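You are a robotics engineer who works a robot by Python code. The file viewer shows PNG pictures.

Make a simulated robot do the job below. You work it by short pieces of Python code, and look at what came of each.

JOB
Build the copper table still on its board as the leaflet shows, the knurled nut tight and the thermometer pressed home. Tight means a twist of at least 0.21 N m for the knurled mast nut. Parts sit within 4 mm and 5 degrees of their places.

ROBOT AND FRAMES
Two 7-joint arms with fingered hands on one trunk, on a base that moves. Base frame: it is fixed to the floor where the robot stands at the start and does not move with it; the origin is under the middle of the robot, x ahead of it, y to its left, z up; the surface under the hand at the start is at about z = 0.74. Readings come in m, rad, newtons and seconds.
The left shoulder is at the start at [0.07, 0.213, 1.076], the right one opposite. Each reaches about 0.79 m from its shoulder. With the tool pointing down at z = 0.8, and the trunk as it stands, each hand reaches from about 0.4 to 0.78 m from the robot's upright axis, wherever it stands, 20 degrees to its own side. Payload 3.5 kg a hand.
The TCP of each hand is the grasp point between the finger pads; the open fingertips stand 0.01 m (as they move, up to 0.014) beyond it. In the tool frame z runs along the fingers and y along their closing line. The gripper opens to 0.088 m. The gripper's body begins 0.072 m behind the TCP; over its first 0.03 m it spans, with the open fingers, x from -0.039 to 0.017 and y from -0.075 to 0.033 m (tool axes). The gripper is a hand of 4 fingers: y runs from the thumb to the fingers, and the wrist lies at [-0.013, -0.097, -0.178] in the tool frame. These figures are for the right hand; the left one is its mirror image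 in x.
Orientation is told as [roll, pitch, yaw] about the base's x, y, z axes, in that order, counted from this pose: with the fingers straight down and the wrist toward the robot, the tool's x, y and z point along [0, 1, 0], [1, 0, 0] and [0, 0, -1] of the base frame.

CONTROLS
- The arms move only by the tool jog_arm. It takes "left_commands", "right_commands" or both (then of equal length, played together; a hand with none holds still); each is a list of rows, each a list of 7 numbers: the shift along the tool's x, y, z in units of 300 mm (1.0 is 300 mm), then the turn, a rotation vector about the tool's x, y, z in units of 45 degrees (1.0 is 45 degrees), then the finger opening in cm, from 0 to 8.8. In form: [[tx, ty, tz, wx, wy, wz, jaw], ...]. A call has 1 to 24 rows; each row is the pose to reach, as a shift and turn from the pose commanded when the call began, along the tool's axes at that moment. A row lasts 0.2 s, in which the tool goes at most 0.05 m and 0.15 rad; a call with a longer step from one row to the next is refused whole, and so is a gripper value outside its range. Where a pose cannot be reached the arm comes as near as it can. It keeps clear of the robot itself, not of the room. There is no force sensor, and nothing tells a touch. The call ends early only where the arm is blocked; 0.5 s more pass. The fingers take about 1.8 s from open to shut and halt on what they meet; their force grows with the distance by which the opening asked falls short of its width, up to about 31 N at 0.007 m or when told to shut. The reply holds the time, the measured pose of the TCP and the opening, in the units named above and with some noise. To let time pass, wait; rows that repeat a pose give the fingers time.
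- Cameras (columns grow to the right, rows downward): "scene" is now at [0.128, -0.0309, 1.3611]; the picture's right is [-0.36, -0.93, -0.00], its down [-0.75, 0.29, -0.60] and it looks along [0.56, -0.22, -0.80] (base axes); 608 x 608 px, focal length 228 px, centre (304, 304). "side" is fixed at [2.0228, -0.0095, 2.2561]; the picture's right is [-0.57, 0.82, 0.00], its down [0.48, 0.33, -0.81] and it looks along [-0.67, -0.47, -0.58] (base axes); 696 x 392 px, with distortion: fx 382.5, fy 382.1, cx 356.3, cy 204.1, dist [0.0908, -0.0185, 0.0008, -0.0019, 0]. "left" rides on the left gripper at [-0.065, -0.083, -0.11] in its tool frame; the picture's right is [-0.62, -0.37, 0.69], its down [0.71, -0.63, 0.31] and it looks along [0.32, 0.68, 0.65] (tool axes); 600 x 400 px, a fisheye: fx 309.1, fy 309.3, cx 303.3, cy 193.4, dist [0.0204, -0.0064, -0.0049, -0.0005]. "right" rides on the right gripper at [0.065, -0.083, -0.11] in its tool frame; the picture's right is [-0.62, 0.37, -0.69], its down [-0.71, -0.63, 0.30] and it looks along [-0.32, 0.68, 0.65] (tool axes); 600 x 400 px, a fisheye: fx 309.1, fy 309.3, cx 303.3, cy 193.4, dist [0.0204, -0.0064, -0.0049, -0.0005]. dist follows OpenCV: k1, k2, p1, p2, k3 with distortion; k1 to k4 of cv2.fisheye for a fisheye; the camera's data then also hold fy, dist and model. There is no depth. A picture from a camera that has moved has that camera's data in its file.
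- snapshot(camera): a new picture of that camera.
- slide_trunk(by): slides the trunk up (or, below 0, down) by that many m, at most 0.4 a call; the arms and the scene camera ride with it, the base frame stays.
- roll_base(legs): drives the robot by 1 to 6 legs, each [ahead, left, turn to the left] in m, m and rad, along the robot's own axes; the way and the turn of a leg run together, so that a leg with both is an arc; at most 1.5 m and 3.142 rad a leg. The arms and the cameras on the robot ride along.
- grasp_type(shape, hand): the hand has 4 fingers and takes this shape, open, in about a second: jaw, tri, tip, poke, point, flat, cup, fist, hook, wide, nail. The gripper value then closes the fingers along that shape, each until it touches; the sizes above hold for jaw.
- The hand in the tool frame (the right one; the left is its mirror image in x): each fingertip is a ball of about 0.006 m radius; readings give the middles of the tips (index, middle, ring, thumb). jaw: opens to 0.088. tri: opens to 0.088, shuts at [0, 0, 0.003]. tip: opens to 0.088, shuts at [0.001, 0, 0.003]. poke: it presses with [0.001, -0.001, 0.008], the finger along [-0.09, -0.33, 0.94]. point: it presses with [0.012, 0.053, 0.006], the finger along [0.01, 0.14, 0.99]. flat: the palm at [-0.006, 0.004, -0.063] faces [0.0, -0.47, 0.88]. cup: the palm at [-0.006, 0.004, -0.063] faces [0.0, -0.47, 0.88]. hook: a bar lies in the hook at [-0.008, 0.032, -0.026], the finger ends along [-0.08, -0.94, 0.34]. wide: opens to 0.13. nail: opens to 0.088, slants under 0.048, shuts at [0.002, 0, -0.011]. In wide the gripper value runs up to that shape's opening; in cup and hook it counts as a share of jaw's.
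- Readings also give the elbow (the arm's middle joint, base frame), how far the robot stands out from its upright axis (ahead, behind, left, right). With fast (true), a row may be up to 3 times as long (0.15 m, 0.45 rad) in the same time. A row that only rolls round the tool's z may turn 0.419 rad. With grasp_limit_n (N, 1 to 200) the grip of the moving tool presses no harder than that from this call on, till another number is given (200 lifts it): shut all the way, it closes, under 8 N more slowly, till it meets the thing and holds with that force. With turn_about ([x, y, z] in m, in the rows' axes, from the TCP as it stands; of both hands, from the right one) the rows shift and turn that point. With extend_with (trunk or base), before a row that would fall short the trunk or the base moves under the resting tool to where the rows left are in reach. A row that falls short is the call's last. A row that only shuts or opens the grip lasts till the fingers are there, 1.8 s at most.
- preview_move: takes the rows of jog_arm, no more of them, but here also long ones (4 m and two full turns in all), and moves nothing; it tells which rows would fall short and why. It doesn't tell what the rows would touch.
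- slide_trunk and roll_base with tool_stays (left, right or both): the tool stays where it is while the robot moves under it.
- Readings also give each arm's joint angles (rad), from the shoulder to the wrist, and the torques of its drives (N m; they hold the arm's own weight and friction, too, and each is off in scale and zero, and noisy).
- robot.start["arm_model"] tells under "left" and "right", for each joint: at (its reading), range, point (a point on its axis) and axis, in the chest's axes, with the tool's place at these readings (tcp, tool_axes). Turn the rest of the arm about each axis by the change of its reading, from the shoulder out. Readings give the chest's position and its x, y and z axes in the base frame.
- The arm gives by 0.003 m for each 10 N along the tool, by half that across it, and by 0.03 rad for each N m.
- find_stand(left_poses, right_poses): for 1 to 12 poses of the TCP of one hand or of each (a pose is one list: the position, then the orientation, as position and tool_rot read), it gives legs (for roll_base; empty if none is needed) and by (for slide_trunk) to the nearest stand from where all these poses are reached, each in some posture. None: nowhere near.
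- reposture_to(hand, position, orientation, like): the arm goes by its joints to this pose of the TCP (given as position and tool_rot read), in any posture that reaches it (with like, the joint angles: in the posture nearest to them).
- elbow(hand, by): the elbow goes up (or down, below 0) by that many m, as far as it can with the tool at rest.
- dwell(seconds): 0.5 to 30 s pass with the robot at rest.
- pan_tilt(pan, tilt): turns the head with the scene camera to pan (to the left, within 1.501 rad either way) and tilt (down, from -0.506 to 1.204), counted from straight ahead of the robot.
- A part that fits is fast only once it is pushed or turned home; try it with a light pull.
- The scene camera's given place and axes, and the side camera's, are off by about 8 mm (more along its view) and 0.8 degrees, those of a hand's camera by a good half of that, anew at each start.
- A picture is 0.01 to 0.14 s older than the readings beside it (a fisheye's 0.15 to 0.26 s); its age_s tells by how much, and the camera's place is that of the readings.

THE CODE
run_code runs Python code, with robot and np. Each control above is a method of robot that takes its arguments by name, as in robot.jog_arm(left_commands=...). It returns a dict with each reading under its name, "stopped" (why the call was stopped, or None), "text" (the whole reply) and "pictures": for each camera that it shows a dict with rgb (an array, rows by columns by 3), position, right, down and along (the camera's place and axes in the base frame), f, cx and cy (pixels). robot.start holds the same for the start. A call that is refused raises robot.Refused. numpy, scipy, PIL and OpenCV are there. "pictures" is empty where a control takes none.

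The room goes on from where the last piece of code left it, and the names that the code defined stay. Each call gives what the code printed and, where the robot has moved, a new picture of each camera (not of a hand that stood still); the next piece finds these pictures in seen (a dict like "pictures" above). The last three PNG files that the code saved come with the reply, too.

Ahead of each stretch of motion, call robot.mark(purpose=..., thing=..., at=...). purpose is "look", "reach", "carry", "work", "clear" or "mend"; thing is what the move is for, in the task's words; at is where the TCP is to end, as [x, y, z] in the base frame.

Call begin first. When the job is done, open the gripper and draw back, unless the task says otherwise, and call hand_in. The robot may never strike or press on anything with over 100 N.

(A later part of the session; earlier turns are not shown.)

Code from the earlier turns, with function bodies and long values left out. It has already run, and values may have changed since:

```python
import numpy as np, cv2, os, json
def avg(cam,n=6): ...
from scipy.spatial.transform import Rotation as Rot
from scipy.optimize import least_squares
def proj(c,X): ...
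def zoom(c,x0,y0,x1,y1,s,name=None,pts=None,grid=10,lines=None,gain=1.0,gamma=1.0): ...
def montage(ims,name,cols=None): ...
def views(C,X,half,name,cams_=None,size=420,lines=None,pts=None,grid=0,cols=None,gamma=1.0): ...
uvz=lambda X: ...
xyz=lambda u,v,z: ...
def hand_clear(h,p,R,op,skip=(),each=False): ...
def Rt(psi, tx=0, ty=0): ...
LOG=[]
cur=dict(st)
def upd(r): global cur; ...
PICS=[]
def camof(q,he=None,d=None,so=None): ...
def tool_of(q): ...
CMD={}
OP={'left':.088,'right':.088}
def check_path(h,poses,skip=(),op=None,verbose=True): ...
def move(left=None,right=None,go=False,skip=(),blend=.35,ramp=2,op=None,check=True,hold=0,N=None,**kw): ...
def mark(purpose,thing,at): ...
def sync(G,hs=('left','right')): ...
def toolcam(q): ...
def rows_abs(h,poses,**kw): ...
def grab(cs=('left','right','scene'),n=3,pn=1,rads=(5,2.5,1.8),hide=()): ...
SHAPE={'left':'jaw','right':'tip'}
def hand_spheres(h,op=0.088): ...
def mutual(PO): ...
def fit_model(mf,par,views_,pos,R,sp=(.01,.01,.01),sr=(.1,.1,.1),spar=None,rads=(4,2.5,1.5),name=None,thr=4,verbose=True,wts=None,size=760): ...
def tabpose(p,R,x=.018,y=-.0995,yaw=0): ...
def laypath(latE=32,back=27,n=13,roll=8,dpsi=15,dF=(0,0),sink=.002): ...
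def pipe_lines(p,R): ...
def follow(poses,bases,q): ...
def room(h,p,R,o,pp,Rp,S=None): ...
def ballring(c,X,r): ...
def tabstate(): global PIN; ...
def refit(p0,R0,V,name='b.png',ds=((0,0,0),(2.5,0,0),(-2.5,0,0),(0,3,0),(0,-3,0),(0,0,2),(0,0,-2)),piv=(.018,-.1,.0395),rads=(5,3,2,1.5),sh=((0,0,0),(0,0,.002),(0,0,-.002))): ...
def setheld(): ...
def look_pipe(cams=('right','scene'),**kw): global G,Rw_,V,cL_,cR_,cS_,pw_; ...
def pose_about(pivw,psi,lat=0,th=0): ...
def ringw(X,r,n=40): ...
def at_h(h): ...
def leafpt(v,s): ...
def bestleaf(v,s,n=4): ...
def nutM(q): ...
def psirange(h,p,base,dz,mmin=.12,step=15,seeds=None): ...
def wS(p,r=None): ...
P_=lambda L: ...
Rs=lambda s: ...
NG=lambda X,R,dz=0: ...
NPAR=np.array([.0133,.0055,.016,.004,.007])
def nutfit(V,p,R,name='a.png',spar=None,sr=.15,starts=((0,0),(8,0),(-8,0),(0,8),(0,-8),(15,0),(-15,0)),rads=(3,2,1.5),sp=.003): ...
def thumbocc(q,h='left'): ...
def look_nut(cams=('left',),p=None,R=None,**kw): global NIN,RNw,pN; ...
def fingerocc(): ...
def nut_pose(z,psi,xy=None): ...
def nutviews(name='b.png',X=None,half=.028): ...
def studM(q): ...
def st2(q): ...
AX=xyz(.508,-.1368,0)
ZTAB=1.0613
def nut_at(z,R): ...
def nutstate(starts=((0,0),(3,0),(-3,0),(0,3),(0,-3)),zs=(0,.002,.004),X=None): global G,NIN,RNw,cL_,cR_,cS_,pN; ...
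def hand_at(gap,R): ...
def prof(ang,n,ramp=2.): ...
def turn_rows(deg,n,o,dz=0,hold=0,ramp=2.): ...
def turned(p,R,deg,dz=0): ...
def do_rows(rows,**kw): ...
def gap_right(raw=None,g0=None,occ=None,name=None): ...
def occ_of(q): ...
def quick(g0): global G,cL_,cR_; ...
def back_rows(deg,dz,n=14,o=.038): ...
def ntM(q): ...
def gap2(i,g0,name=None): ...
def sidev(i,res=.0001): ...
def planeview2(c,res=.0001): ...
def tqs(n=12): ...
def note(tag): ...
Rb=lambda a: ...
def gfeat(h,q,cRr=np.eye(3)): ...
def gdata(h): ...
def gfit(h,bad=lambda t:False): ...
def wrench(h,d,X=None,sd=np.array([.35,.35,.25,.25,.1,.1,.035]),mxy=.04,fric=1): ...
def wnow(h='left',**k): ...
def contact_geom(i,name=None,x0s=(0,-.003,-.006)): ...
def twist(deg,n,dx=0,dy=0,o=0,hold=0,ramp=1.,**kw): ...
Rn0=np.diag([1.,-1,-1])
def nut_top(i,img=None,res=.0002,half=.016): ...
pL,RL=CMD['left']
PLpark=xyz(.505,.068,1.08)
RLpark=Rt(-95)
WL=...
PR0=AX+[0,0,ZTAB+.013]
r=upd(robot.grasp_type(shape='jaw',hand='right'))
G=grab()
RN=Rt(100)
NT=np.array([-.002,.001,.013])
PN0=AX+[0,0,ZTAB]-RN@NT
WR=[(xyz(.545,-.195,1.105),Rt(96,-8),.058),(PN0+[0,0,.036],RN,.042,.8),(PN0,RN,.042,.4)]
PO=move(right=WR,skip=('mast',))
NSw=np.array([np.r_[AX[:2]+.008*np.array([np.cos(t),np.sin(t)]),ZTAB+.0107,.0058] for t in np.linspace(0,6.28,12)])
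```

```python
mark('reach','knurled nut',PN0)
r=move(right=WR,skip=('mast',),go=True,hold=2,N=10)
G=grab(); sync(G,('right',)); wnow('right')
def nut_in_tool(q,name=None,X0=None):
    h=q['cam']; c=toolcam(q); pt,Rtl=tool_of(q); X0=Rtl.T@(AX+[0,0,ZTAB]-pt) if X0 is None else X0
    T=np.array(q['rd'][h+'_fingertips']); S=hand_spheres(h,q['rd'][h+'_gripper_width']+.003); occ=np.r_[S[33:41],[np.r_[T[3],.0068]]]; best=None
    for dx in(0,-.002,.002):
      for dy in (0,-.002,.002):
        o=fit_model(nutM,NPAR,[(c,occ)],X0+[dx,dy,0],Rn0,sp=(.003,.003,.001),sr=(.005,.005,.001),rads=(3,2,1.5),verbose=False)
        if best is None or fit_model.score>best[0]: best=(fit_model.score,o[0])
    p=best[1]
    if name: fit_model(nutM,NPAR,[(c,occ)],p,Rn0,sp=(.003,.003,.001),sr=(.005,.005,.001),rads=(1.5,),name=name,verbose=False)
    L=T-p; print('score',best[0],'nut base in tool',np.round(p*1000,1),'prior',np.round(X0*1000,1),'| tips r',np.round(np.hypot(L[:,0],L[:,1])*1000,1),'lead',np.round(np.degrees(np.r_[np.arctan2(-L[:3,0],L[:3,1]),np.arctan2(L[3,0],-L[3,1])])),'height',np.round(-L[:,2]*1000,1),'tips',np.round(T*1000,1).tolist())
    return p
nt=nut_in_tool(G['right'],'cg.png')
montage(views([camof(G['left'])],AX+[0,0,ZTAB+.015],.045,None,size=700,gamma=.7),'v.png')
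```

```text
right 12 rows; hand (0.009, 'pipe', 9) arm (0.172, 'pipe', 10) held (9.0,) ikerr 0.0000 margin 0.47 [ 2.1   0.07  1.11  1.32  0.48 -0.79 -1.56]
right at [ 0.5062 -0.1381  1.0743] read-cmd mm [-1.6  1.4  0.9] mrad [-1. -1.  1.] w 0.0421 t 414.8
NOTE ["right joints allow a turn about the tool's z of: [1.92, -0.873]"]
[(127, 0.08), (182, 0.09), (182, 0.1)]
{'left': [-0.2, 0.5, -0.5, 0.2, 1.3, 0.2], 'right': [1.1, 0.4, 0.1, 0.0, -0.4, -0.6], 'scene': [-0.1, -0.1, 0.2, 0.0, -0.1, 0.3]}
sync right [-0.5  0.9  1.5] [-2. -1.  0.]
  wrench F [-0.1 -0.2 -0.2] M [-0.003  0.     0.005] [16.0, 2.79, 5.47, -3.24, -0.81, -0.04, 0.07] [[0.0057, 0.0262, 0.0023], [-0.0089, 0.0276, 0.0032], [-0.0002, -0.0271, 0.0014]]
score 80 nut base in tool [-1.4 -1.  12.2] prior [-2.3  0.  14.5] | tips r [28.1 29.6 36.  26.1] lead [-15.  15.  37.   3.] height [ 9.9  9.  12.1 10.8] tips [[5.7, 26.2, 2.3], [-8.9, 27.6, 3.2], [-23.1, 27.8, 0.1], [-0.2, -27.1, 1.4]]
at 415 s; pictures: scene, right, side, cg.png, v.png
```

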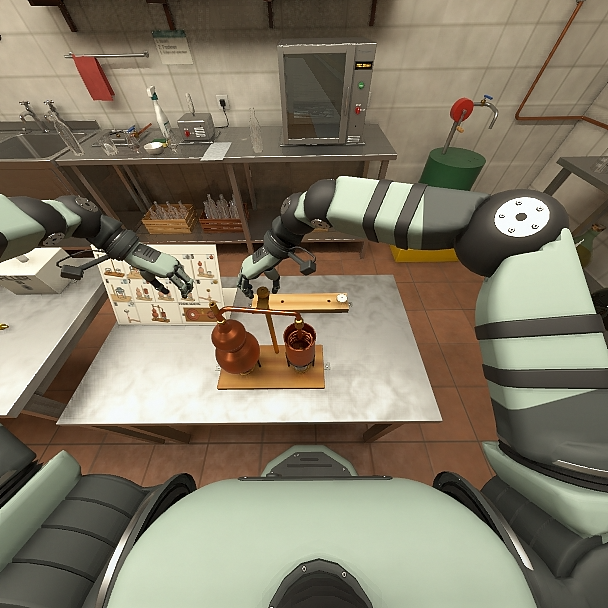

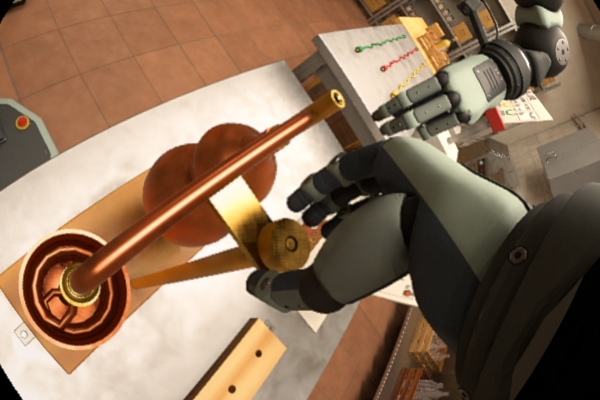

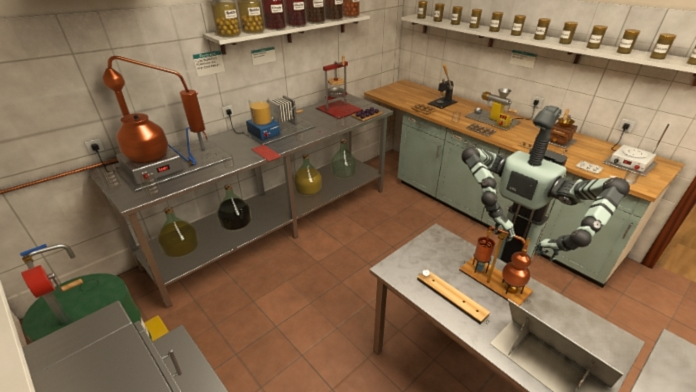

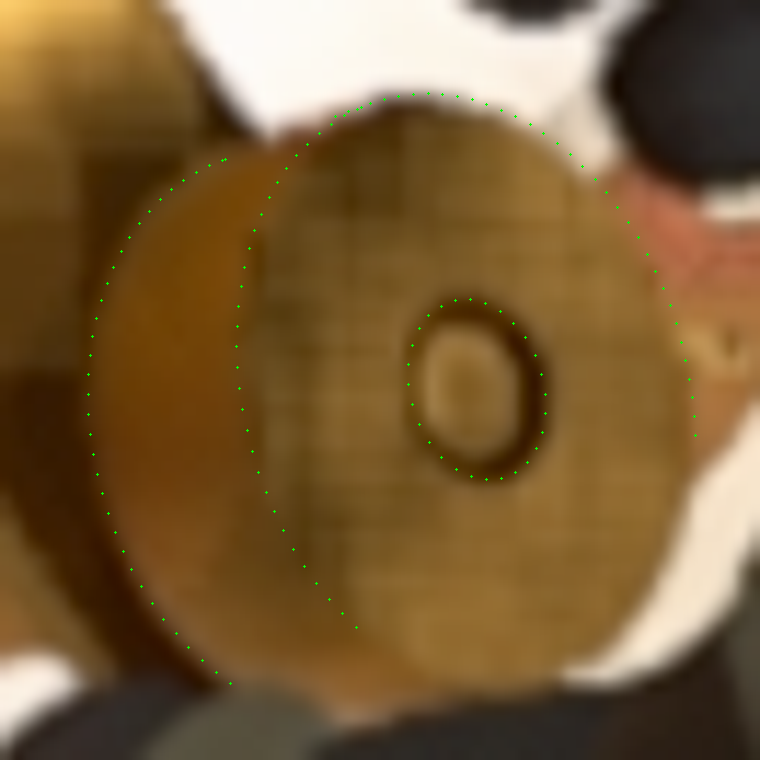

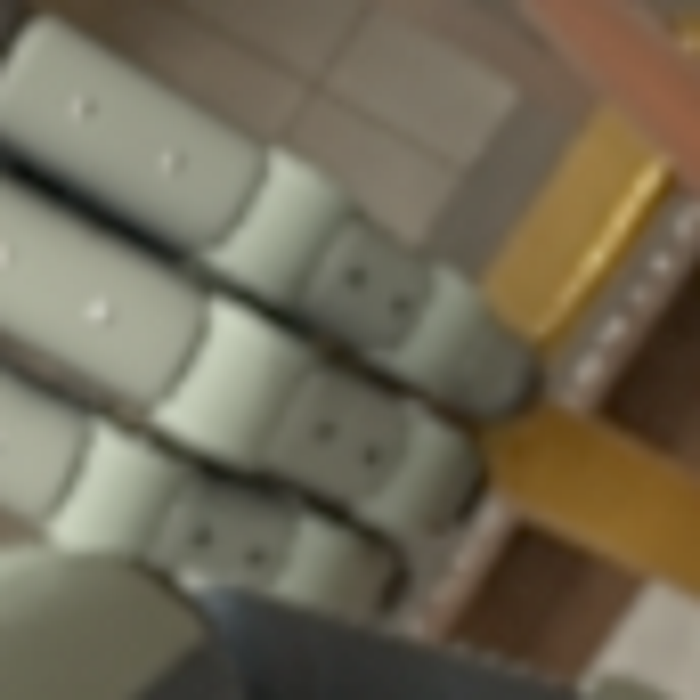

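```python
mark('work','knurled nut',CMD['right'][0])
p,R=CMD['right']; p1=p+R@np.array([0,-.0008,0])
r=rows_abs('right',[(p1,R,.031),(p1,R,0)],grasp_limit_n=200)
wnow('right'); G=grab(('right',)); nt=nut_in_tool(G['right'],'cg.png')
```

```text
right at [ 0.5058 -0.138   1.0758] read-cmd [-1.2 -1.1 -0.6] [ 1. -0.  1.] w 0.0222 tq [15.63, 3.05, 5.44, -3.19, -0.81, 0.07, 0.04] t 416.4
  wrench F [-0.6 -0.   0.4] M [-0.008 -0.    -0.009] [15.63, 3.05, 5.44, -3.19, -0.81, 0.07, 0.04] [[0.0063, 0.0163, 0.0038], [-0.0093, 0.0169, 0.0022], [0.001, -0.0155, 0.0022]]
[(180, 0.07)]
{'right': [1.5, 1.4, -0.5, 0.5, -0.9, -0.8]}
score 78 nut base in tool [-1.6  0.9 12.8] prior [-2.7  2.2 15.3] | tips r [17.3 17.7 23.2 16.6] lead [-27.  26.  62.   9.] height [ 9.  10.6 13.1 10.6] tips [[6.3, 16.3, 3.8], [-9.3, 16.9, 2.2], [-22.1, 11.7, -0.3], [1.0, -15.5, 2.2]]
at 416 s; pictures: scene, right, side, cg.png
```

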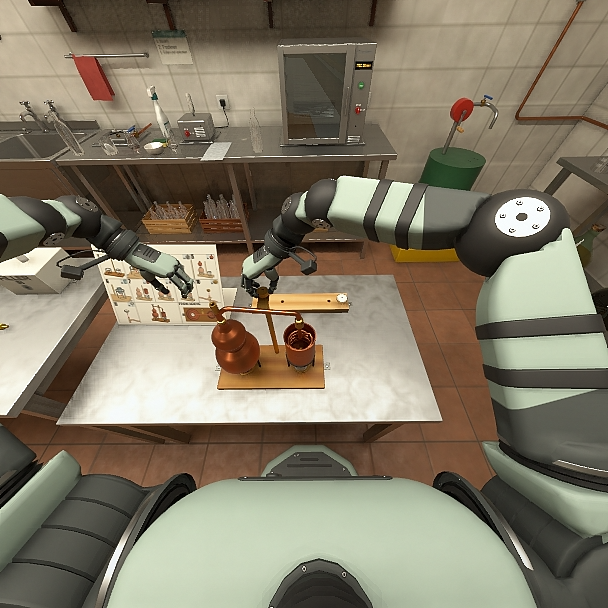

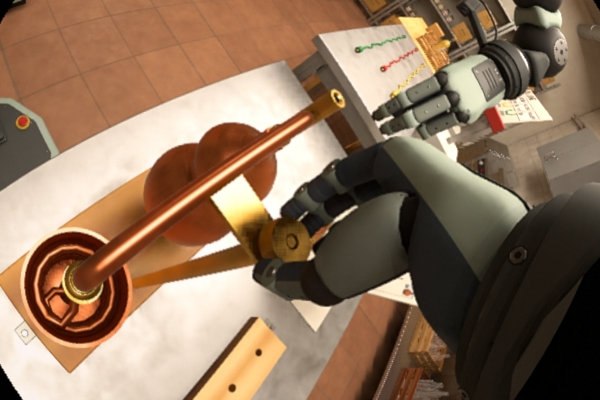

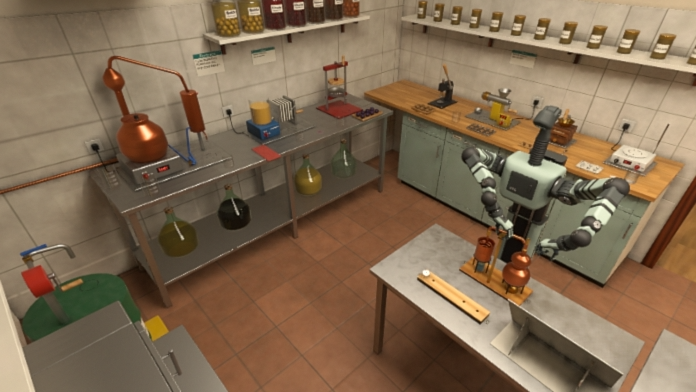

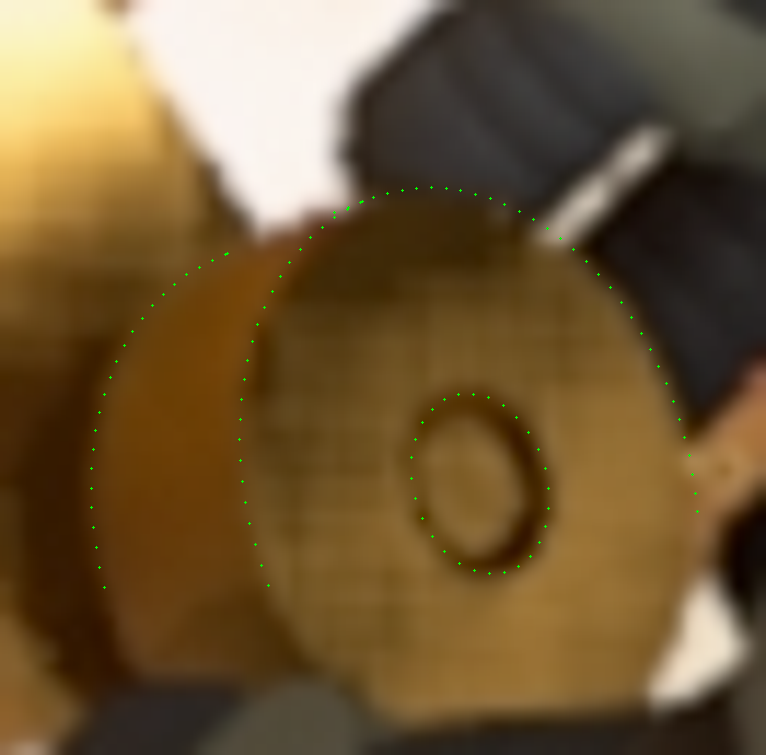

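```python
TAR=np.array([-.002,.001,0])
def twistR(deg,n,dx=0,dy=0,dz=0,ramp=1.,**kw):
    p0,Ra=CMD['right']; poses=[]
    for a in prof(deg,n,ramp):
        R1=Ra@Rot.from_rotvec([0,0,np.radians(a)]).as_matrix(); poses.append((p0+Ra@TAR-R1@TAR+R1@np.array([dx,dy,dz])*a/deg,R1,0))
    r=rows_abs('right',poses,**kw); wnow('right',X=np.array([-.003,.001,.003])); return r
r=twistR(22,3,dx=-.0025)
G=grab(('right',)); nt=nut_in_tool(G['right'],'cg.png')
```

```text
right at [ 0.5079 -0.1378  1.0759] read-cmd [-8.   2.9 -1.5] [ 1.  6. 20.] w 0.0181 tq [17.64, 6.94, 3.05, -8.28, -0.19, 3.29, -0.28] t 417.5
  wrench F [-15.8   2.2  -0. ] M [ 0.002 -0.004  0.148] [17.64, 6.94, 3.05, -8.28, -0.19, 3.29, -0.28] [[0.0018, 0.0135, 0.0016], [-0.0093, 0.0169, 0.0022], [-0.0016, -0.0153, 0.0004]]
[(146, 0.14)]
{'right': [1.2, 1.8, -1.7, 3.3, -2.2, -3.0]}
score 48 nut base in tool [-8.2  3.1 14. ] prior [-8.7  2.5 14.6] | tips r [14.4 13.8 16.4 19.6] lead [-44.   5.  58.  20.] height [12.4 11.8 14.3 13.6] tips [[1.8, 13.5, 1.6], [-9.3, 16.9, 2.2], [-22.1, 11.7, -0.3], [-1.6, -15.3, 0.4]]
at 418 s; pictures: scene, right, side, cg.png
```

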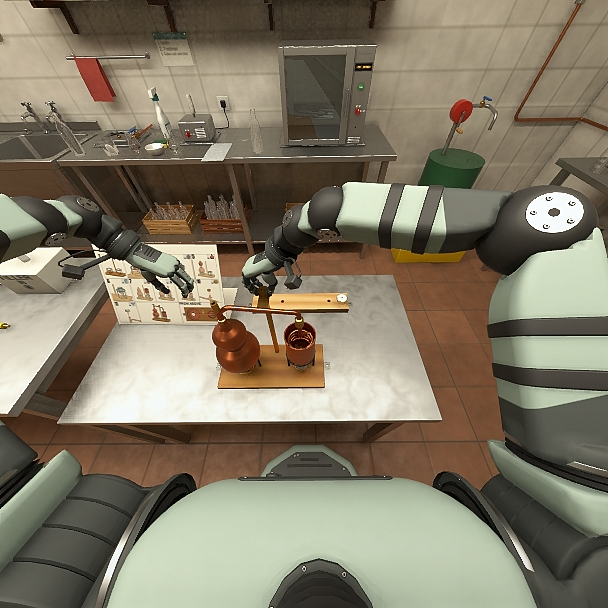

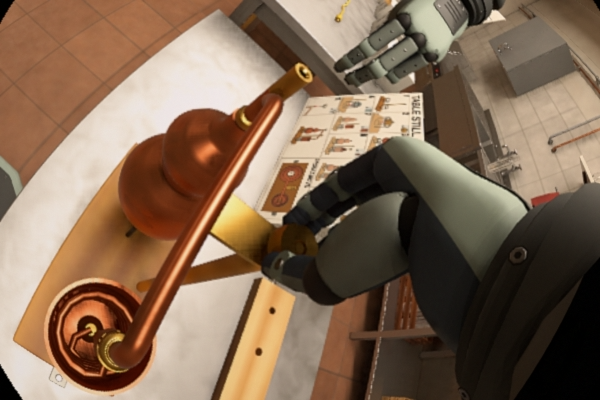

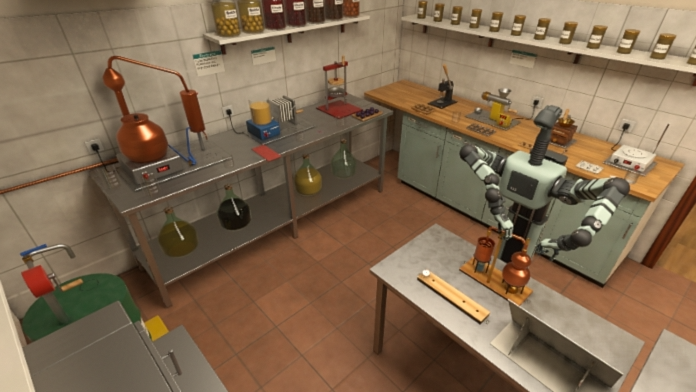

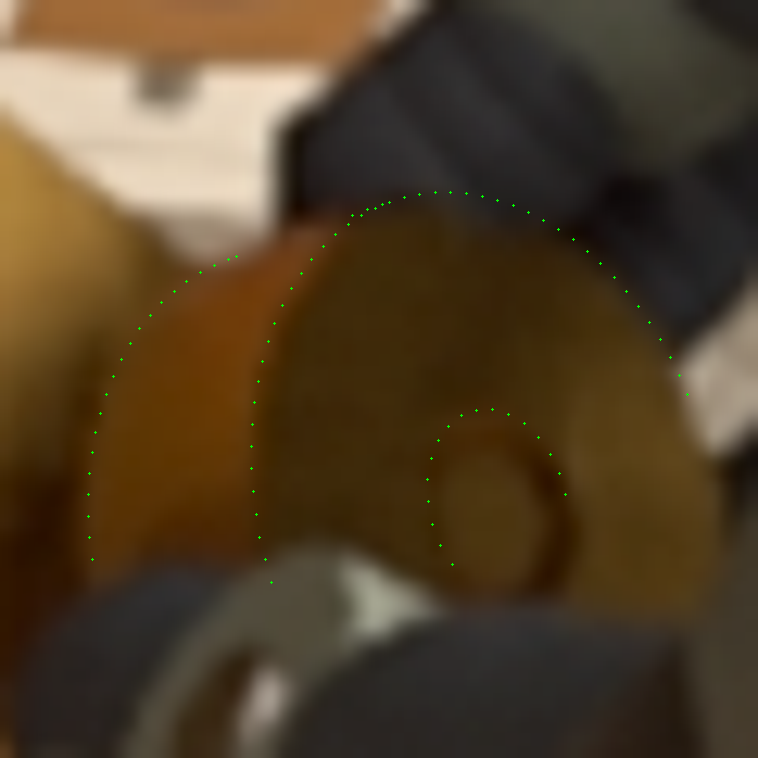

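```python
idx=[i for i in range(len(PICS)-6,len(PICS)) if PICS[i]['cam']=='right'][-3:]
ims=[]
for i in idx:
    q=PICS[i]; c=toolcam(q); T=np.array(q['rd']['right_fingertips']); L=[ballring(c,t,.006) for t in T] if False else None
    ims.append(zoom(c,240,170,360,310,5,grid=10,gamma=.6,pts=proj(c,T)))
montage(ims[1:],'v.png')
Lc=avg('left',4); Sc=avg('scene',6)
montage(views([Lc,Sc],AX+[0,0,ZTAB+.015],.045,None,size=640,gamma=.7),'v2.png')
print(cur['text'][:50],LOG[-1]['text'])
```

```text
t: 0.0
left_position: [0.5129, -0.0395, 1.2081]
le t: 417.5
left_position: [0.505, -0.0364, 1.082]
left_tool_rot: [0.004, 0.001, -1.862]
left_gripper_width: 0.0345
left_shape: tri
left_fingertips: [[-0.0081, 0.0241, 0.0028], [0.0071, 0.0242, 0.0028], [0.0208, -0.0068, -0.0471], [-0.0003, -0.0235, 0.0018]]
left_joint angles: [2.576, 0.67, 0.094, 1.504, 0.009, -1.237, -1.906]
left_joint torques: [11.18, -7.46, 3.48, -4.62, -0.4, -0.36, 0.16]
left_elbow: [0.2738, 0.1005, 1.3683]
right_position: [0.463, -0.2318, 1.0744]
right_tool_rot: [0.005, 0.002, 1.181]
right_gripper_width: 0.0181
right_shape: jaw
right_fingertips: [[0.0018, 0.0135, 0.0016], [-0.0093, 0.0169, 0.0022], [-0.0221, 0.0117, -0.0003], [-0.0016, -0.0153, 0.0004]]
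right_joint angles: [2.103, 0.147, 1.208, 1.52, 0.59, -0.452, -1.248]
right_joint torques: [17.64, 6.94, 3.05, -8.28, -0.19, 3.29, -0.28]
right_elbow: [0.2557, -0.5351, 1.3311]
right joints allow a turn about the tool's z of: [1.571, -1.396]
trunk travel left (down, up): [-0.751, 0.089]
robot x, y, heading: [-0.0215, -0.2428, -0.206]
stands out: [0.539, 0.265, 0.464, 0.293]
chest position: [-0.0196, -0.2413, 1.1893]
chest axes: [[0.9787, -0.2052, -0.0001], [0.2052, 0.9787, -0.002], [0.0005, 0.0019, 1.0]]
head pan, tilt: [-0.002, 0.925]
at 418 s; pictures: v.png, v2.png
```

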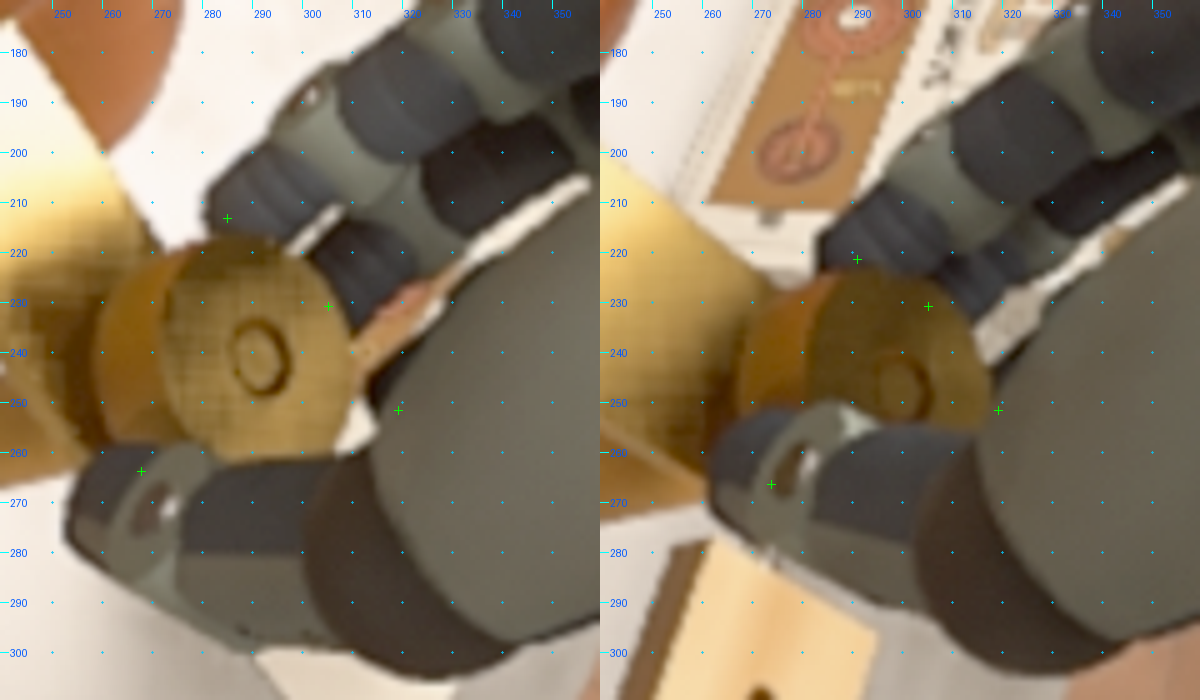

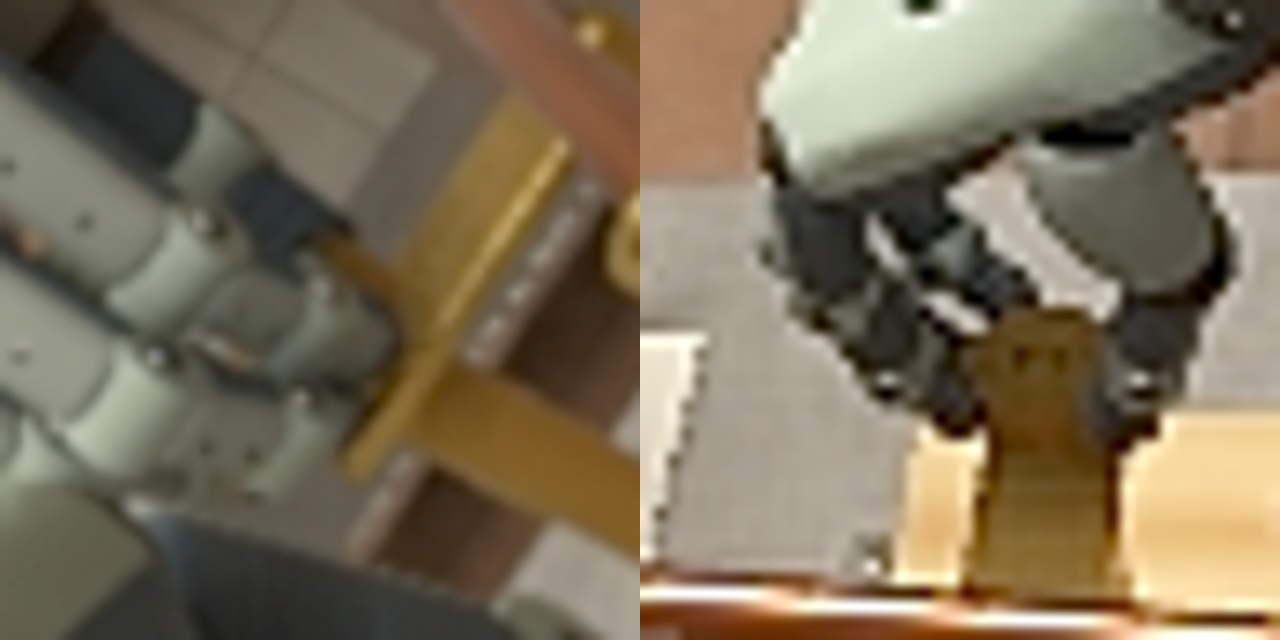

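```python
TAR=np.array([.0005,.001,0])
r=twistR(25,4,dx=-.004,dz=.003)
G=grab(('right',)); nt=nut_in_tool(G['right'])
wnow('right',X=np.r_[nt[:2],.003])
q=G['right']; c=toolcam(q); zoom(c,240,170,360,310,6,name='v.png',grid=10,gamma=.6,pts=proj(c,np.array(q['rd']['right_fingertips'])))
```

```text
right at [ 0.5106 -0.1402  1.0729] read-cmd [-12.7   7.7   0.2] [10. 10. 28.] w 0.0114 tq [16.72, 11.91, -1.54, -10.14, 3.33, 4.13, -0.46] t 418.8
  wrench F [-24.1   3.2   0.5] M [0.007 0.012 0.226] [16.72, 11.91, -1.54, -10.14, 3.33, 4.13, -0.46] [[0.0055, 0.0008, -0.0006], [-0.0081, 0.0186, 0.0031], [0.004, -0.0062, -0.0001]]
[(139, 0.14)]
{'right': [-0.4, -0.2, -1.6, 1.5, -3.4, -3.7]}
score 21 nut base in tool [-15.   5.  13.] prior [-13.2   3.6  12.9] | tips r [21.  15.3 11.9 22.1] lead [-101.  -27.   49.   60.] height [13.6  9.9 12.  13.1] tips [[5.5, 0.8, -0.6], [-8.1, 18.6, 3.1], [-24.1, 12.7, 1.0], [4.0, -6.2, -0.1]]
  wrench F [-24.2   3.3   0.5] M [0.007 0.012 0.166] [16.72, 11.91, -1.54, -10.14, 3.33, 4.13, -0.46] [[0.0055, 0.0008, -0.0006], [-0.0081, 0.0186, 0.0031], [0.004, -0.0062, -0.0001]]
at 419 s; pictures: scene, right, side, v.png
```

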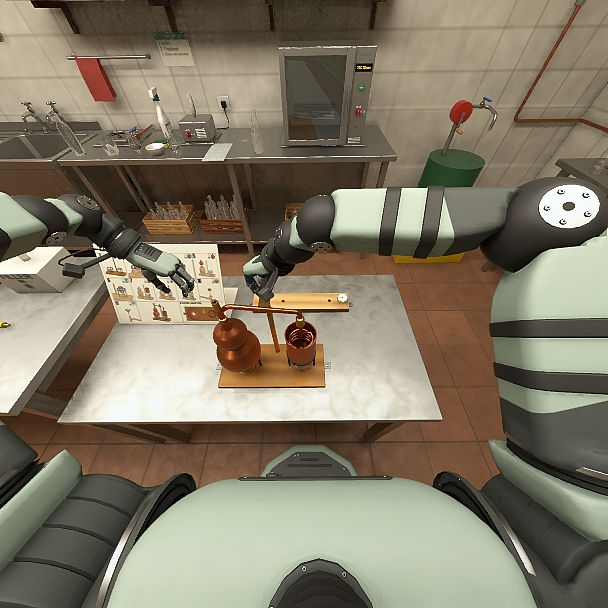

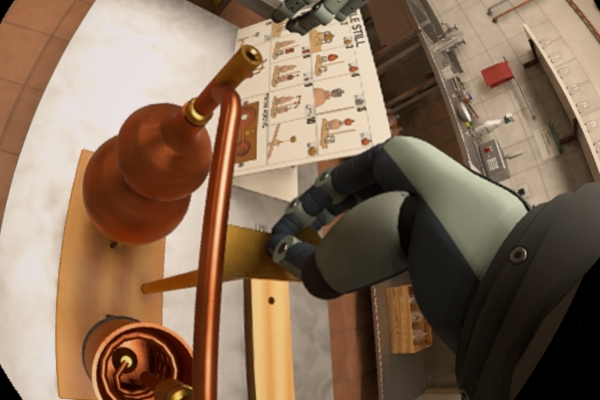

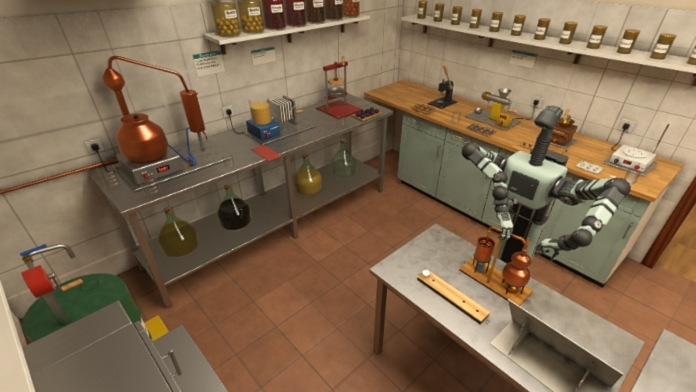

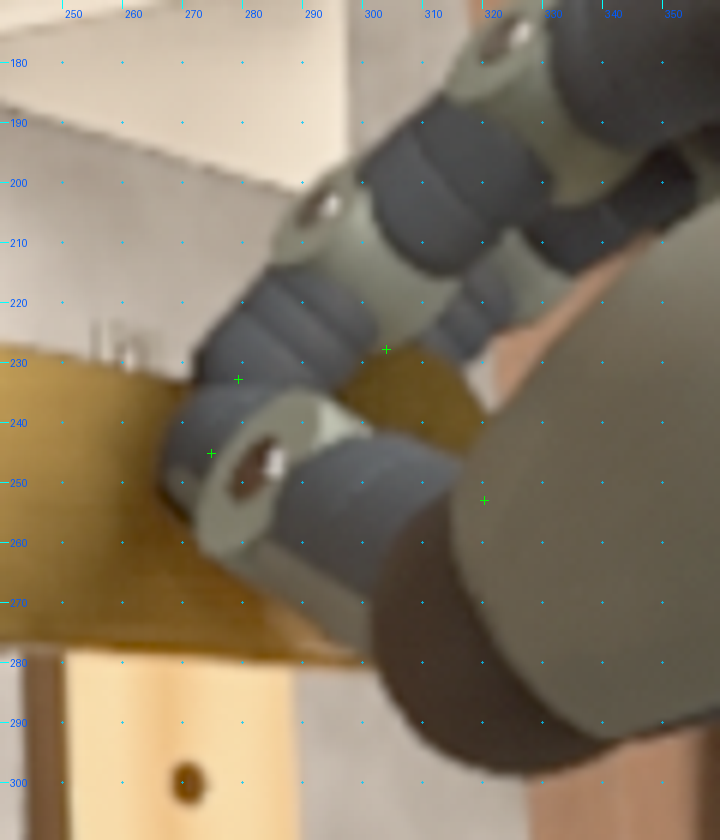

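```python
def simgrip(tips,nut0,steps,mu=.41,kx=(4,4,4),ky=1.2,karm=1.7,kn=8.,N0=31,Tn=9.,ktn=.003,verbose=False):
    # planar quasi-static model, mm and N. tips: nominal x of [finger,finger,thumb]; steps: (deg,dx,N,pivot x); nut fixed at the origin
    Rr=13.3; rt=6.; sgy=np.array([1,1,-1.]); x0=np.array(tips,float); kx=np.array(kx,float); kt=25.
    th=0.; hc=-np.array(nut0,float); h=hc.copy(); y0=sgy*np.sqrt((Rr+rt-2)**2-(x0-nut0[0])**2)+nut0[1]; p=np.c_[x0,y0]; ft=np.zeros(3); out=[]; N=N0; phi=0
    R2=lambda a:np.array([[np.cos(a),-np.sin(a)],[np.sin(a),np.cos(a)]])
    Wp=h+p
    for deg,dx,N,px in [(0,0,N0,0)]+list(steps):
        n=max(1,int(abs(deg)/.75),int(abs(dx)/.3))
        for k in range(n):
            dth=np.radians(deg)/n; pv=np.array([px,nut0[1]]); hc=hc+R2(th)@pv-R2(th+dth)@pv+R2(th)@np.array([dx/n,0]); th+=dth; Rm=R2(th)
            def F(z):
                h_=z[:2]; p_=z[2:8].reshape(3,2); W=h_+p_@Rm.T; d=np.linalg.norm(W,axis=1); nn=W/d[:,None]; tt=np.c_[-nn[:,1],nn[:,0]]
                fn=kn*np.logaddexp(0,(Rr+rt-d)*8)/8; sl=((W-Wp)*tt).sum(1)*1.0-dth*5.-z[8]*(d-5.)
                f=np.clip(ft-kt*sl,-mu*fn,mu*fn); Fc=(fn[:,None]*nn+f[:,None]*tt); Fl=Fc@Rm
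                T=-(f*(d-5)).sum()/1000
                res=np.c_[Fl[:,0]-kx*(p_[:,0]-x0),Fl[:,1]-ky*(p_[:,1]-y0)-sgy*N*np.array([.5,.5,1])]-.3*(p_-p)
                rn=100*z[8]-max(0,100*z[8]+(T-Tn-ktn*np.degrees(phi+z[8]))*5)
                return np.r_[Fc.sum(0)-karm*(h_-hc)-.3*(h_-h),res.ravel(),rn*20],f,T,W,Fl
            s=least_squares(lambda z:F(z)[0],np.r_[h,p.ravel(),0],max_nfev=25,x_scale=np.r_[np.ones(8),.05]); _,f,T,W,Fl=F(s.x); h=s.x[:2]; p=s.x[2:8].reshape(3,2); ft=f; Wp=W; phi+=s.x[8]
            nt_=-h@Rm; out.append((np.degrees(th),T,nt_[0],Fl[:,0].sum(),*p[:,0],np.degrees(phi)))
        if verbose: print('   ',np.round(out[-1],2),'peak %.2f'%max(o[1] for o in out))
    return np.array(out)
for mu in(.3,.45,.7,1.):
  for kx in((2,2,2),(4,4,4),(8,8,8)):
    print('mu',mu,'kx',kx,' cols: deg T nutx Farm tips phi')
    simgrip((-6.7,7,.3),(-.15,1.5),[(15,0,26,0),(20,-1,31,-3),(22,0,31,-3)],mu=mu,kx=kx,N0=26,verbose=True)
    simgrip((5.7,-8.9,.3),(-2,1),[(22,-2.5,31,-2)],mu=mu,kx=kx,verbose=True)
```

```text
mu 0.3 kx (2, 2, 2)  cols: deg T nutx Farm tips phi
    [ 0.    0.02 -0.46  0.62 -7.31  8.16  0.02 -0.  ] peak 0.02
    [15.    0.07 -0.26  0.2  -7.62 10.99 -2.67 -0.  ] peak 0.07
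    [35.    0.07  0.84 -0.28 -8.94 14.57 -5.17 -0.  ] peak 0.07
    [57.    0.11  1.6  -2.64 -9.08 16.3  -7.98 -0.  ] peak 0.12
    [ 0.    0.07 -2.64  1.29  7.78 -9.78 -0.34 -0.  ] peak 0.07
    [ 2.200e+01  1.300e-01 -4.240e+00  8.520e+00  1.172e+01 -9.400e+00
 -1.270e+00  1.000e-02] peak 0.13
mu 0.3 kx (4, 4, 4)  cols: deg T nutx Farm tips phi
    [ 0.    0.01 -0.22  0.15 -7.07  7.47  0.23  0.  ] peak 0.01
    [15.    0.17 -0.09 -0.09 -7.08  9.96 -2.3  -0.  ] peak 0.17
    [35.    0.23  0.08  1.03 -7.26 12.27 -4.16 -0.  ] peak 0.23
    [57.    0.23 -0.16  0.25 -7.16 11.88 -4.06 -0.  ] peak 0.23
    [ 0.    0.06 -2.21  0.41  6.49 -9.36  0.07  0.  ] peak 0.06
    [22.    0.22 -0.95  2.6  10.12 -9.81 -2.62 -0.  ] peak 0.22
mu 0.3 kx (8, 8, 8)  cols: deg T nutx Farm tips phi
    [ 0.    0.   -0.16  0.02 -6.97  7.28  0.29 -0.  ] peak 0.00
    [15.    0.19  1.03 -2.03 -6.98  8.41 -1.09 -0.  ] peak 0.19
    [35.    0.22  0.24  0.75 -6.95  8.82 -1.18 -0.  ] peak 0.22
    [57.    0.21  0.32 -0.57 -6.94  8.72 -1.25 -0.  ] peak 0.22
    [ 0.    0.05 -2.04  0.07  6.04 -9.16  0.22 -0.  ] peak 0.05
    [22.    0.09 -5.31  9.82  6.65 -8.95  0.63 -0.  ] peak 0.15
mu 0.45 kx (2, 2, 2)  cols: deg T nutx Farm tips phi
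    [ 0.    0.   -0.16  0.02 -7.05  7.37  0.29  0.  ] peak 0.00
    [15.    0.08 -0.54  0.68 -5.89  9.76 -2.92  0.  ] peak 0.08
    [35.    0.1   0.09  0.99 -6.32 13.23 -5.81  0.  ] peak 0.10
    [57.    0.11  0.42 -0.74 -6.63 15.81 -8.95 -0.  ] peak 0.11
    [ 0.    0.04 -2.   -0.01  6.05 -9.2   0.24 -0.  ] peak 0.04
    [22.    0.1  -0.95  2.34 10.69 -9.58 -2.85  0.  ] peak 0.10
mu 0.45 kx (4, 4, 4)  cols: deg T nutx Farm tips phi
    [ 0.    0.   -0.16  0.02 -7.02  7.34  0.29  0.  ] peak 0.00
    [15.    0.19 -0.32  0.3  -6.46  9.63 -2.49  0.  ] peak 0.19
    [35.    0.29  0.68  0.51 -6.77 12.21 -4.78 -0.  ] peak 0.30
    [57.    0.14  5.12 -8.77 -7.64 10.25 -4.19 -0.  ] peak 0.30
    [ 0.    0.04 -1.99 -0.01  6.02 -9.17  0.25 -0.  ] peak 0.04
    [22.    0.23 -1.33  2.99  9.8  -9.02 -2.93 -0.  ] peak 0.23
mu 0.45 kx (8, 8, 8)  cols: deg T nutx Farm tips phi
    [ 0.    0.   -0.16  0.02 -6.97  7.28  0.29 -0.  ] peak 0.00
    [15.    0.29  0.4   0.05 -6.68  8.84 -1.61 -0.  ] peak 0.29
    [35.    0.34  0.45  0.39 -6.69  9.47 -2.13 -0.  ] peak 0.34
    [57.    0.33  0.37 -0.65 -6.68  9.36 -2.16 -0.  ] peak 0.34
    [ 0.    0.04 -1.99 -0.01  5.97 -9.13  0.26  0.  ] peak 0.04
    [22.    0.21 -4.34  8.16  7.16 -8.72 -0.32  0.  ] peak 0.26
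mu 0.7 kx (2, 2, 2)  cols: deg T nutx Farm tips phi
    [ 0.    0.   -0.16  0.02 -7.05  7.37  0.29  0.  ] peak 0.00
    [15.    0.09 -0.97  1.43 -4.76  9.39 -3.32  0.  ] peak 0.09
    [35.    0.15 -1.82  4.25 -1.39 11.63 -7.52  0.  ] peak 0.15
    [ 57.     0.21  -2.71   4.95   1.27  13.29 -11.64  -0.  ] peak 0.21
    [ 0.    0.04 -2.   -0.01  6.05 -9.2   0.24 -0.  ] peak 0.04
    [22.    0.15 -2.58  5.13  9.31 -5.32 -4.34 -0.  ] peak 0.15
mu 0.7 kx (4, 4, 4)  cols: deg T nutx Farm tips phi
    [ 0.    0.   -0.16  0.02 -7.02  7.34  0.29  0.  ] peak 0.00
    [15.    0.23 -0.83  1.17 -5.41  9.23 -2.93  0.  ] peak 0.23
    [35.    0.32 -0.39  1.82 -5.33 12.04 -5.66  0.  ] peak 0.32
    [57.    0.34  0.08 -0.16 -5.52 14.21 -8.13  0.  ] peak 0.35
    [ 0.    0.04 -1.99 -0.01  6.02 -9.17  0.25 -0.  ] peak 0.04
    [22.    0.28 -1.96  4.06  9.33 -7.75 -3.47 -0.  ] peak 0.28
mu 0.7 kx (8, 8, 8)  cols: deg T nutx Farm tips phi
    [ 0.    0.   -0.16  0.02 -6.97  7.28  0.29 -0.  ] peak 0.00
    [15.    0.39 -0.45  0.51 -6.2   9.09 -2.23  0.  ] peak 0.39
    [ 3.500e+01  5.400e-01 -1.000e-02  1.870e+00 -6.190e+00  1.123e+01
 -4.230e+00  0.000e+00] peak 0.54
    [ 5.700e+01  5.600e-01  5.800e-01 -1.000e+00 -6.280e+00  1.278e+01
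 -6.030e+00  1.000e-02] peak 0.56
    [ 0.    0.04 -1.99 -0.01  5.97 -9.13  0.26  0.  ] peak 0.04
    [22.    0.42 -2.49  5.03  8.3  -8.43 -2.14  0.  ] peak 0.45
mu 1.0 kx (2, 2, 2)  cols: deg T nutx Farm tips phi
    [ 0.    0.   -0.16  0.02 -7.05  7.37  0.29  0.  ] peak 0.00
    [15.    0.09 -0.97  1.43 -4.76  9.39 -3.32  0.  ] peak 0.09
    [35.    0.15 -1.82  4.25 -1.39 11.63 -7.52 -0.  ] peak 0.15
    [ 57.     0.19  -2.95   5.01   1.89  13.08 -11.86  -0.  ] peak 0.19
    [ 0.    0.04 -2.   -0.01  6.05 -9.2   0.24 -0.  ] peak 0.04
    [22.    0.15 -2.58  5.13  9.31 -5.32 -4.34 -0.  ] peak 0.15
mu 1.0 kx (4, 4, 4)  cols: deg T nutx Farm tips phi
    [ 0.    0.   -0.16  0.02 -7.02  7.34  0.29  0.  ] peak 0.00
    [15.    0.25 -1.05  1.55 -4.97  9.07 -3.11  0.  ] peak 0.25
    [35.    0.4  -1.36  3.45 -3.43 11.34 -6.45 -0.  ] peak 0.40
    [57.    0.41 -0.86  1.44 -3.75 13.57 -8.86 -0.  ] peak 0.42
    [ 0.    0.04 -1.99 -0.01  6.02 -9.17  0.25 -0.  ] peak 0.04
    [22.    0.35 -2.81  5.52  8.69 -6.01 -4.2  -0.  ] peak 0.35
mu 1.0 kx (8, 8, 8)  cols: deg T nutx Farm tips phi
    [ 0.    0.   -0.16  0.02 -6.97  7.28  0.29 -0.  ] peak 0.00
    [15.    0.44 -0.74  1.01 -5.73  8.9  -2.44 -0.  ] peak 0.44
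    [35.    0.61 -0.19  1.47 -5.66 11.12 -4.67 -0.  ] peak 0.61
    [57.    0.6   0.46 -0.81 -5.8  12.73 -6.43 -0.  ] peak 0.63
    [ 0.    0.04 -1.99 -0.01  5.97 -9.13  0.26  0.  ] peak 0.04
    [22.    0.54 -2.03  4.19  8.59 -7.92 -3.05  0.  ] peak 0.54
at 419 s; pictures: none, as the robot has not moved
```

```python
AXR=p1+RN@np.array([-.0017,.0004,0]); print('axis in cmd frame',uvz(AXR),'model',uvz(AX))
def poseN(psi,nx,ny,dz=0):
    R=Rt(psi); return AXR-R@np.array([nx,ny,0])+[0,0,dz],R
p0,Ra=CMD['right']; print('nut in cmd',np.round(Ra.T@(AXR-p0)*1000,1),'psi',np.degrees(Rot.from_matrix(Ra@Rt(0).T).as_rotvec()))
psi0=53.
poses=[(*poseN(psi0,.001,.001,-.0025),.015),(*poseN(psi0,-.001,.001,-.002),.03),(*poseN(psi0,-.001,.0007,-.0015),.04),(*poseN(psi0+3,-.001,.0005,-.0015),.04)]
for a in prof(39,5,1.2): poses.append((*poseN(psi0+3+a,-.0003,.0003,-.0015),.038))
poses+=[poses[-1]]
check_path('right',poses,skip=('mast',))
mark('mend','knurled nut',poses[-1][0])
r=rows_abs('right',poses); wnow('right')
G=grab(); nt=nut_in_tool(G['right'],'cg.png')
```

```text
axis in cmd frame [ 0.50743769 -0.13731637  1.07584922] model [ 0.508  -0.1368  0.    ]
nut in cmd [ 4.3  0.4 -3. ] psi [-1.42619273e-01  3.16211789e-02  5.30062677e+01]
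right 10 rows; hand (0.003, 'pipe', 0) arm (0.157, 'pipe', 0) held (9.0,) ikerr 0.0000 margin 0.50 [ 2.08  0.1   1.14  1.34  0.52 -0.72 -1.53]
right at [ 0.5072 -0.1376  1.0743] read-cmd [-1.3  1.8  0.7] [4. 3. 3.] w 0.0389 tq [15.63, 2.52, 5.51, -3.11, -0.81, 0.02, 0.11] t 421.8
  wrench F [0.  0.1 0.2] M [-0.002 -0.002  0.043] [15.63, 2.52, 5.51, -3.11, -0.81, 0.02, 0.11] [[0.0046, 0.0255, 0.0034], [-0.0093, 0.0251, 0.0032], [-0.0005, -0.0251, 0.0018]]
[(126, 0.08), (186, 0.17), (182, 0.1)]
{'left': [-0.3, 0.6, -0.6, 0.3, 0.5, -0.1], 'right': [-0.4, -0.0, 0.1, -7.6, 2.7, 6.9], 'scene': [-0.1, -0.1, 0.2, -0.1, -0.1, 0.2]}
score 93 nut base in tool [-0.   1.3 10.7] prior [-1.5  2.5 12.6] | tips r [24.7 25.6 34.3 26.4] lead [-11.  21.  42.  -1.] height [ 7.3  7.5 10.7  8.9] tips [[4.6, 25.5, 3.4], [-9.3, 25.1, 3.2], [-23.1, 26.6, 0.0], [-0.5, -25.1, 1.8]]
at 422 s; pictures: scene, right, side, cg.png
```

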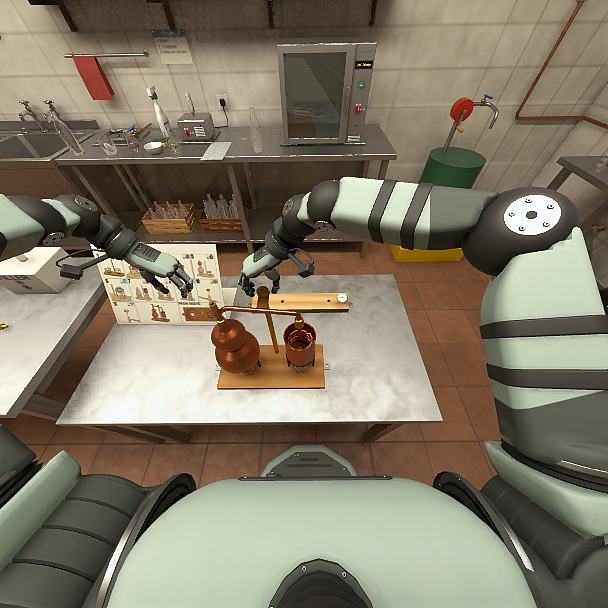

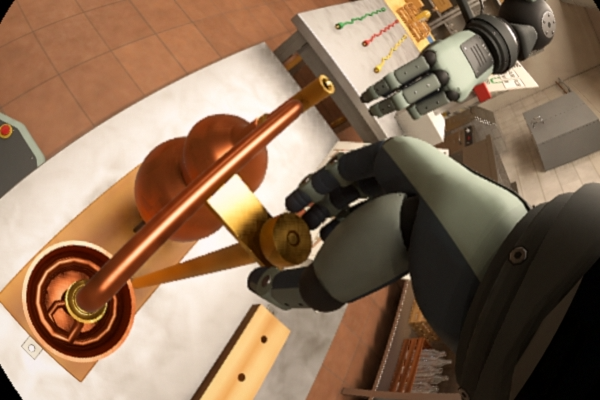

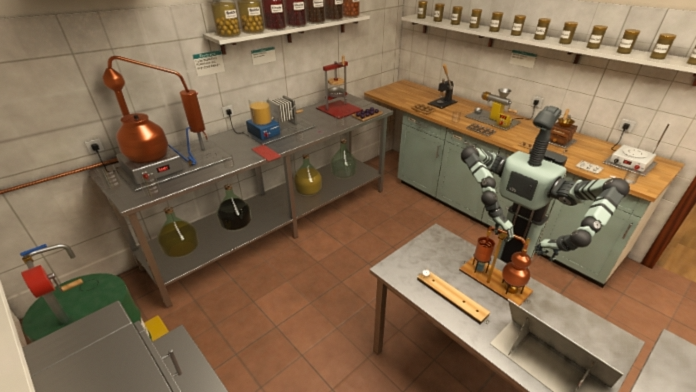

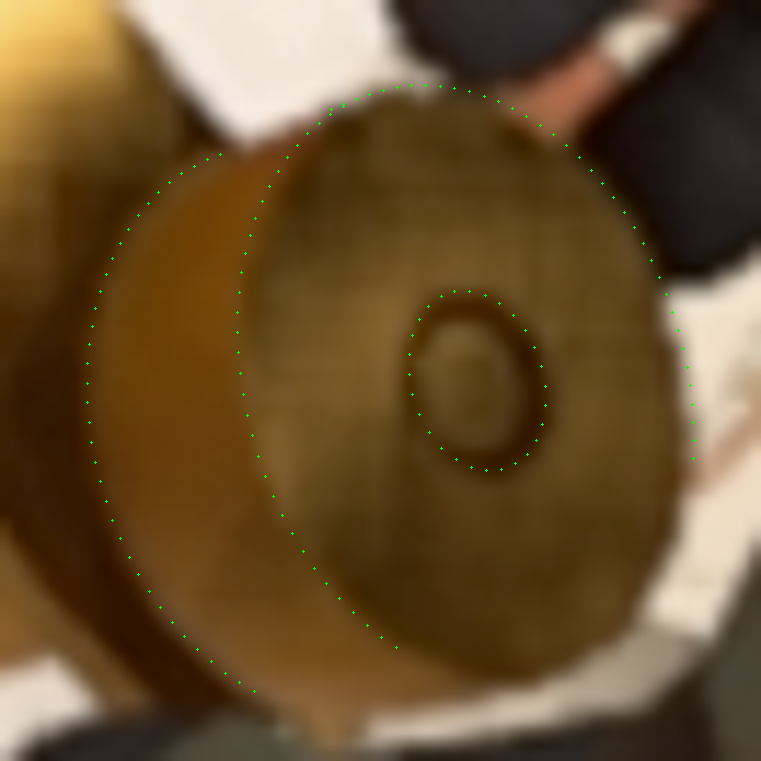

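```python
G=grab(); nt=nut_in_tool(G['right'])
cl=camof(G['left']); pt,Rtl=tool_of(G['right']); print('tool by camera',uvz(pt),'cmd',uvz(CMD['right'][0]),'read',uvz(np.array(cur['right_position'])))
T=np.array(cur['right_fingertips']); Tw=pt+T@Rtl.T
def crop(c,X,half,size,lines):
    u,v=proj(c,X)[0]; h=int(half/np.linalg.norm(X-c['position'])*c['f']); return zoom(c,u-h,v-h,u+h,v+h,size/(2*h),grid=0,gamma=.65,lines=lines)
tc=np.linspace(0,2*np.pi,40); nutl=lambda c:[proj(c,AX+np.c_[.0133*np.cos(tc),.0133*np.sin(tc),0*tc+ZTAB+z]) for z in(.0055,.016)]
cs=camof(G['scene'])
montage([crop(c,AX+[0,0,ZTAB+.012],.04,640,[ballring(c,t,.006) for t in Tw]+nutl(c)) for c in(cl,cs)],'v.png')
```

```text
[(126, 0.09), (186, 0.16), (182, 0.1)]
{'left': [-0.3, 0.7, -0.6, 0.4, 0.5, -0.1], 'right': [-0.4, -0.0, 0.1, -7.6, 2.7, 6.9], 'scene': [-0.1, -0.1, 0.2, -0.1, -0.1, 0.2]}
score 95 nut base in tool [-0.   1.2 10.7] prior [-1.5  2.5 12.7] | tips r [24.7 25.6 34.3 26.3] lead [-11.  21.  42.  -1.] height [ 7.3  7.5 10.7  8.9] tips [[4.6, 25.5, 3.4], [-9.3, 25.1, 3.2], [-23.1, 26.6, 0.0], [-0.5, -25.1, 1.8]]
tool by camera [ 0.50670305 -0.13941713  1.07395019] cmd [ 0.50716498 -0.13764137  1.07434922] read [ 0.50584481 -0.13587857  1.075     ]
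at 422 s; pictures: v.png
```

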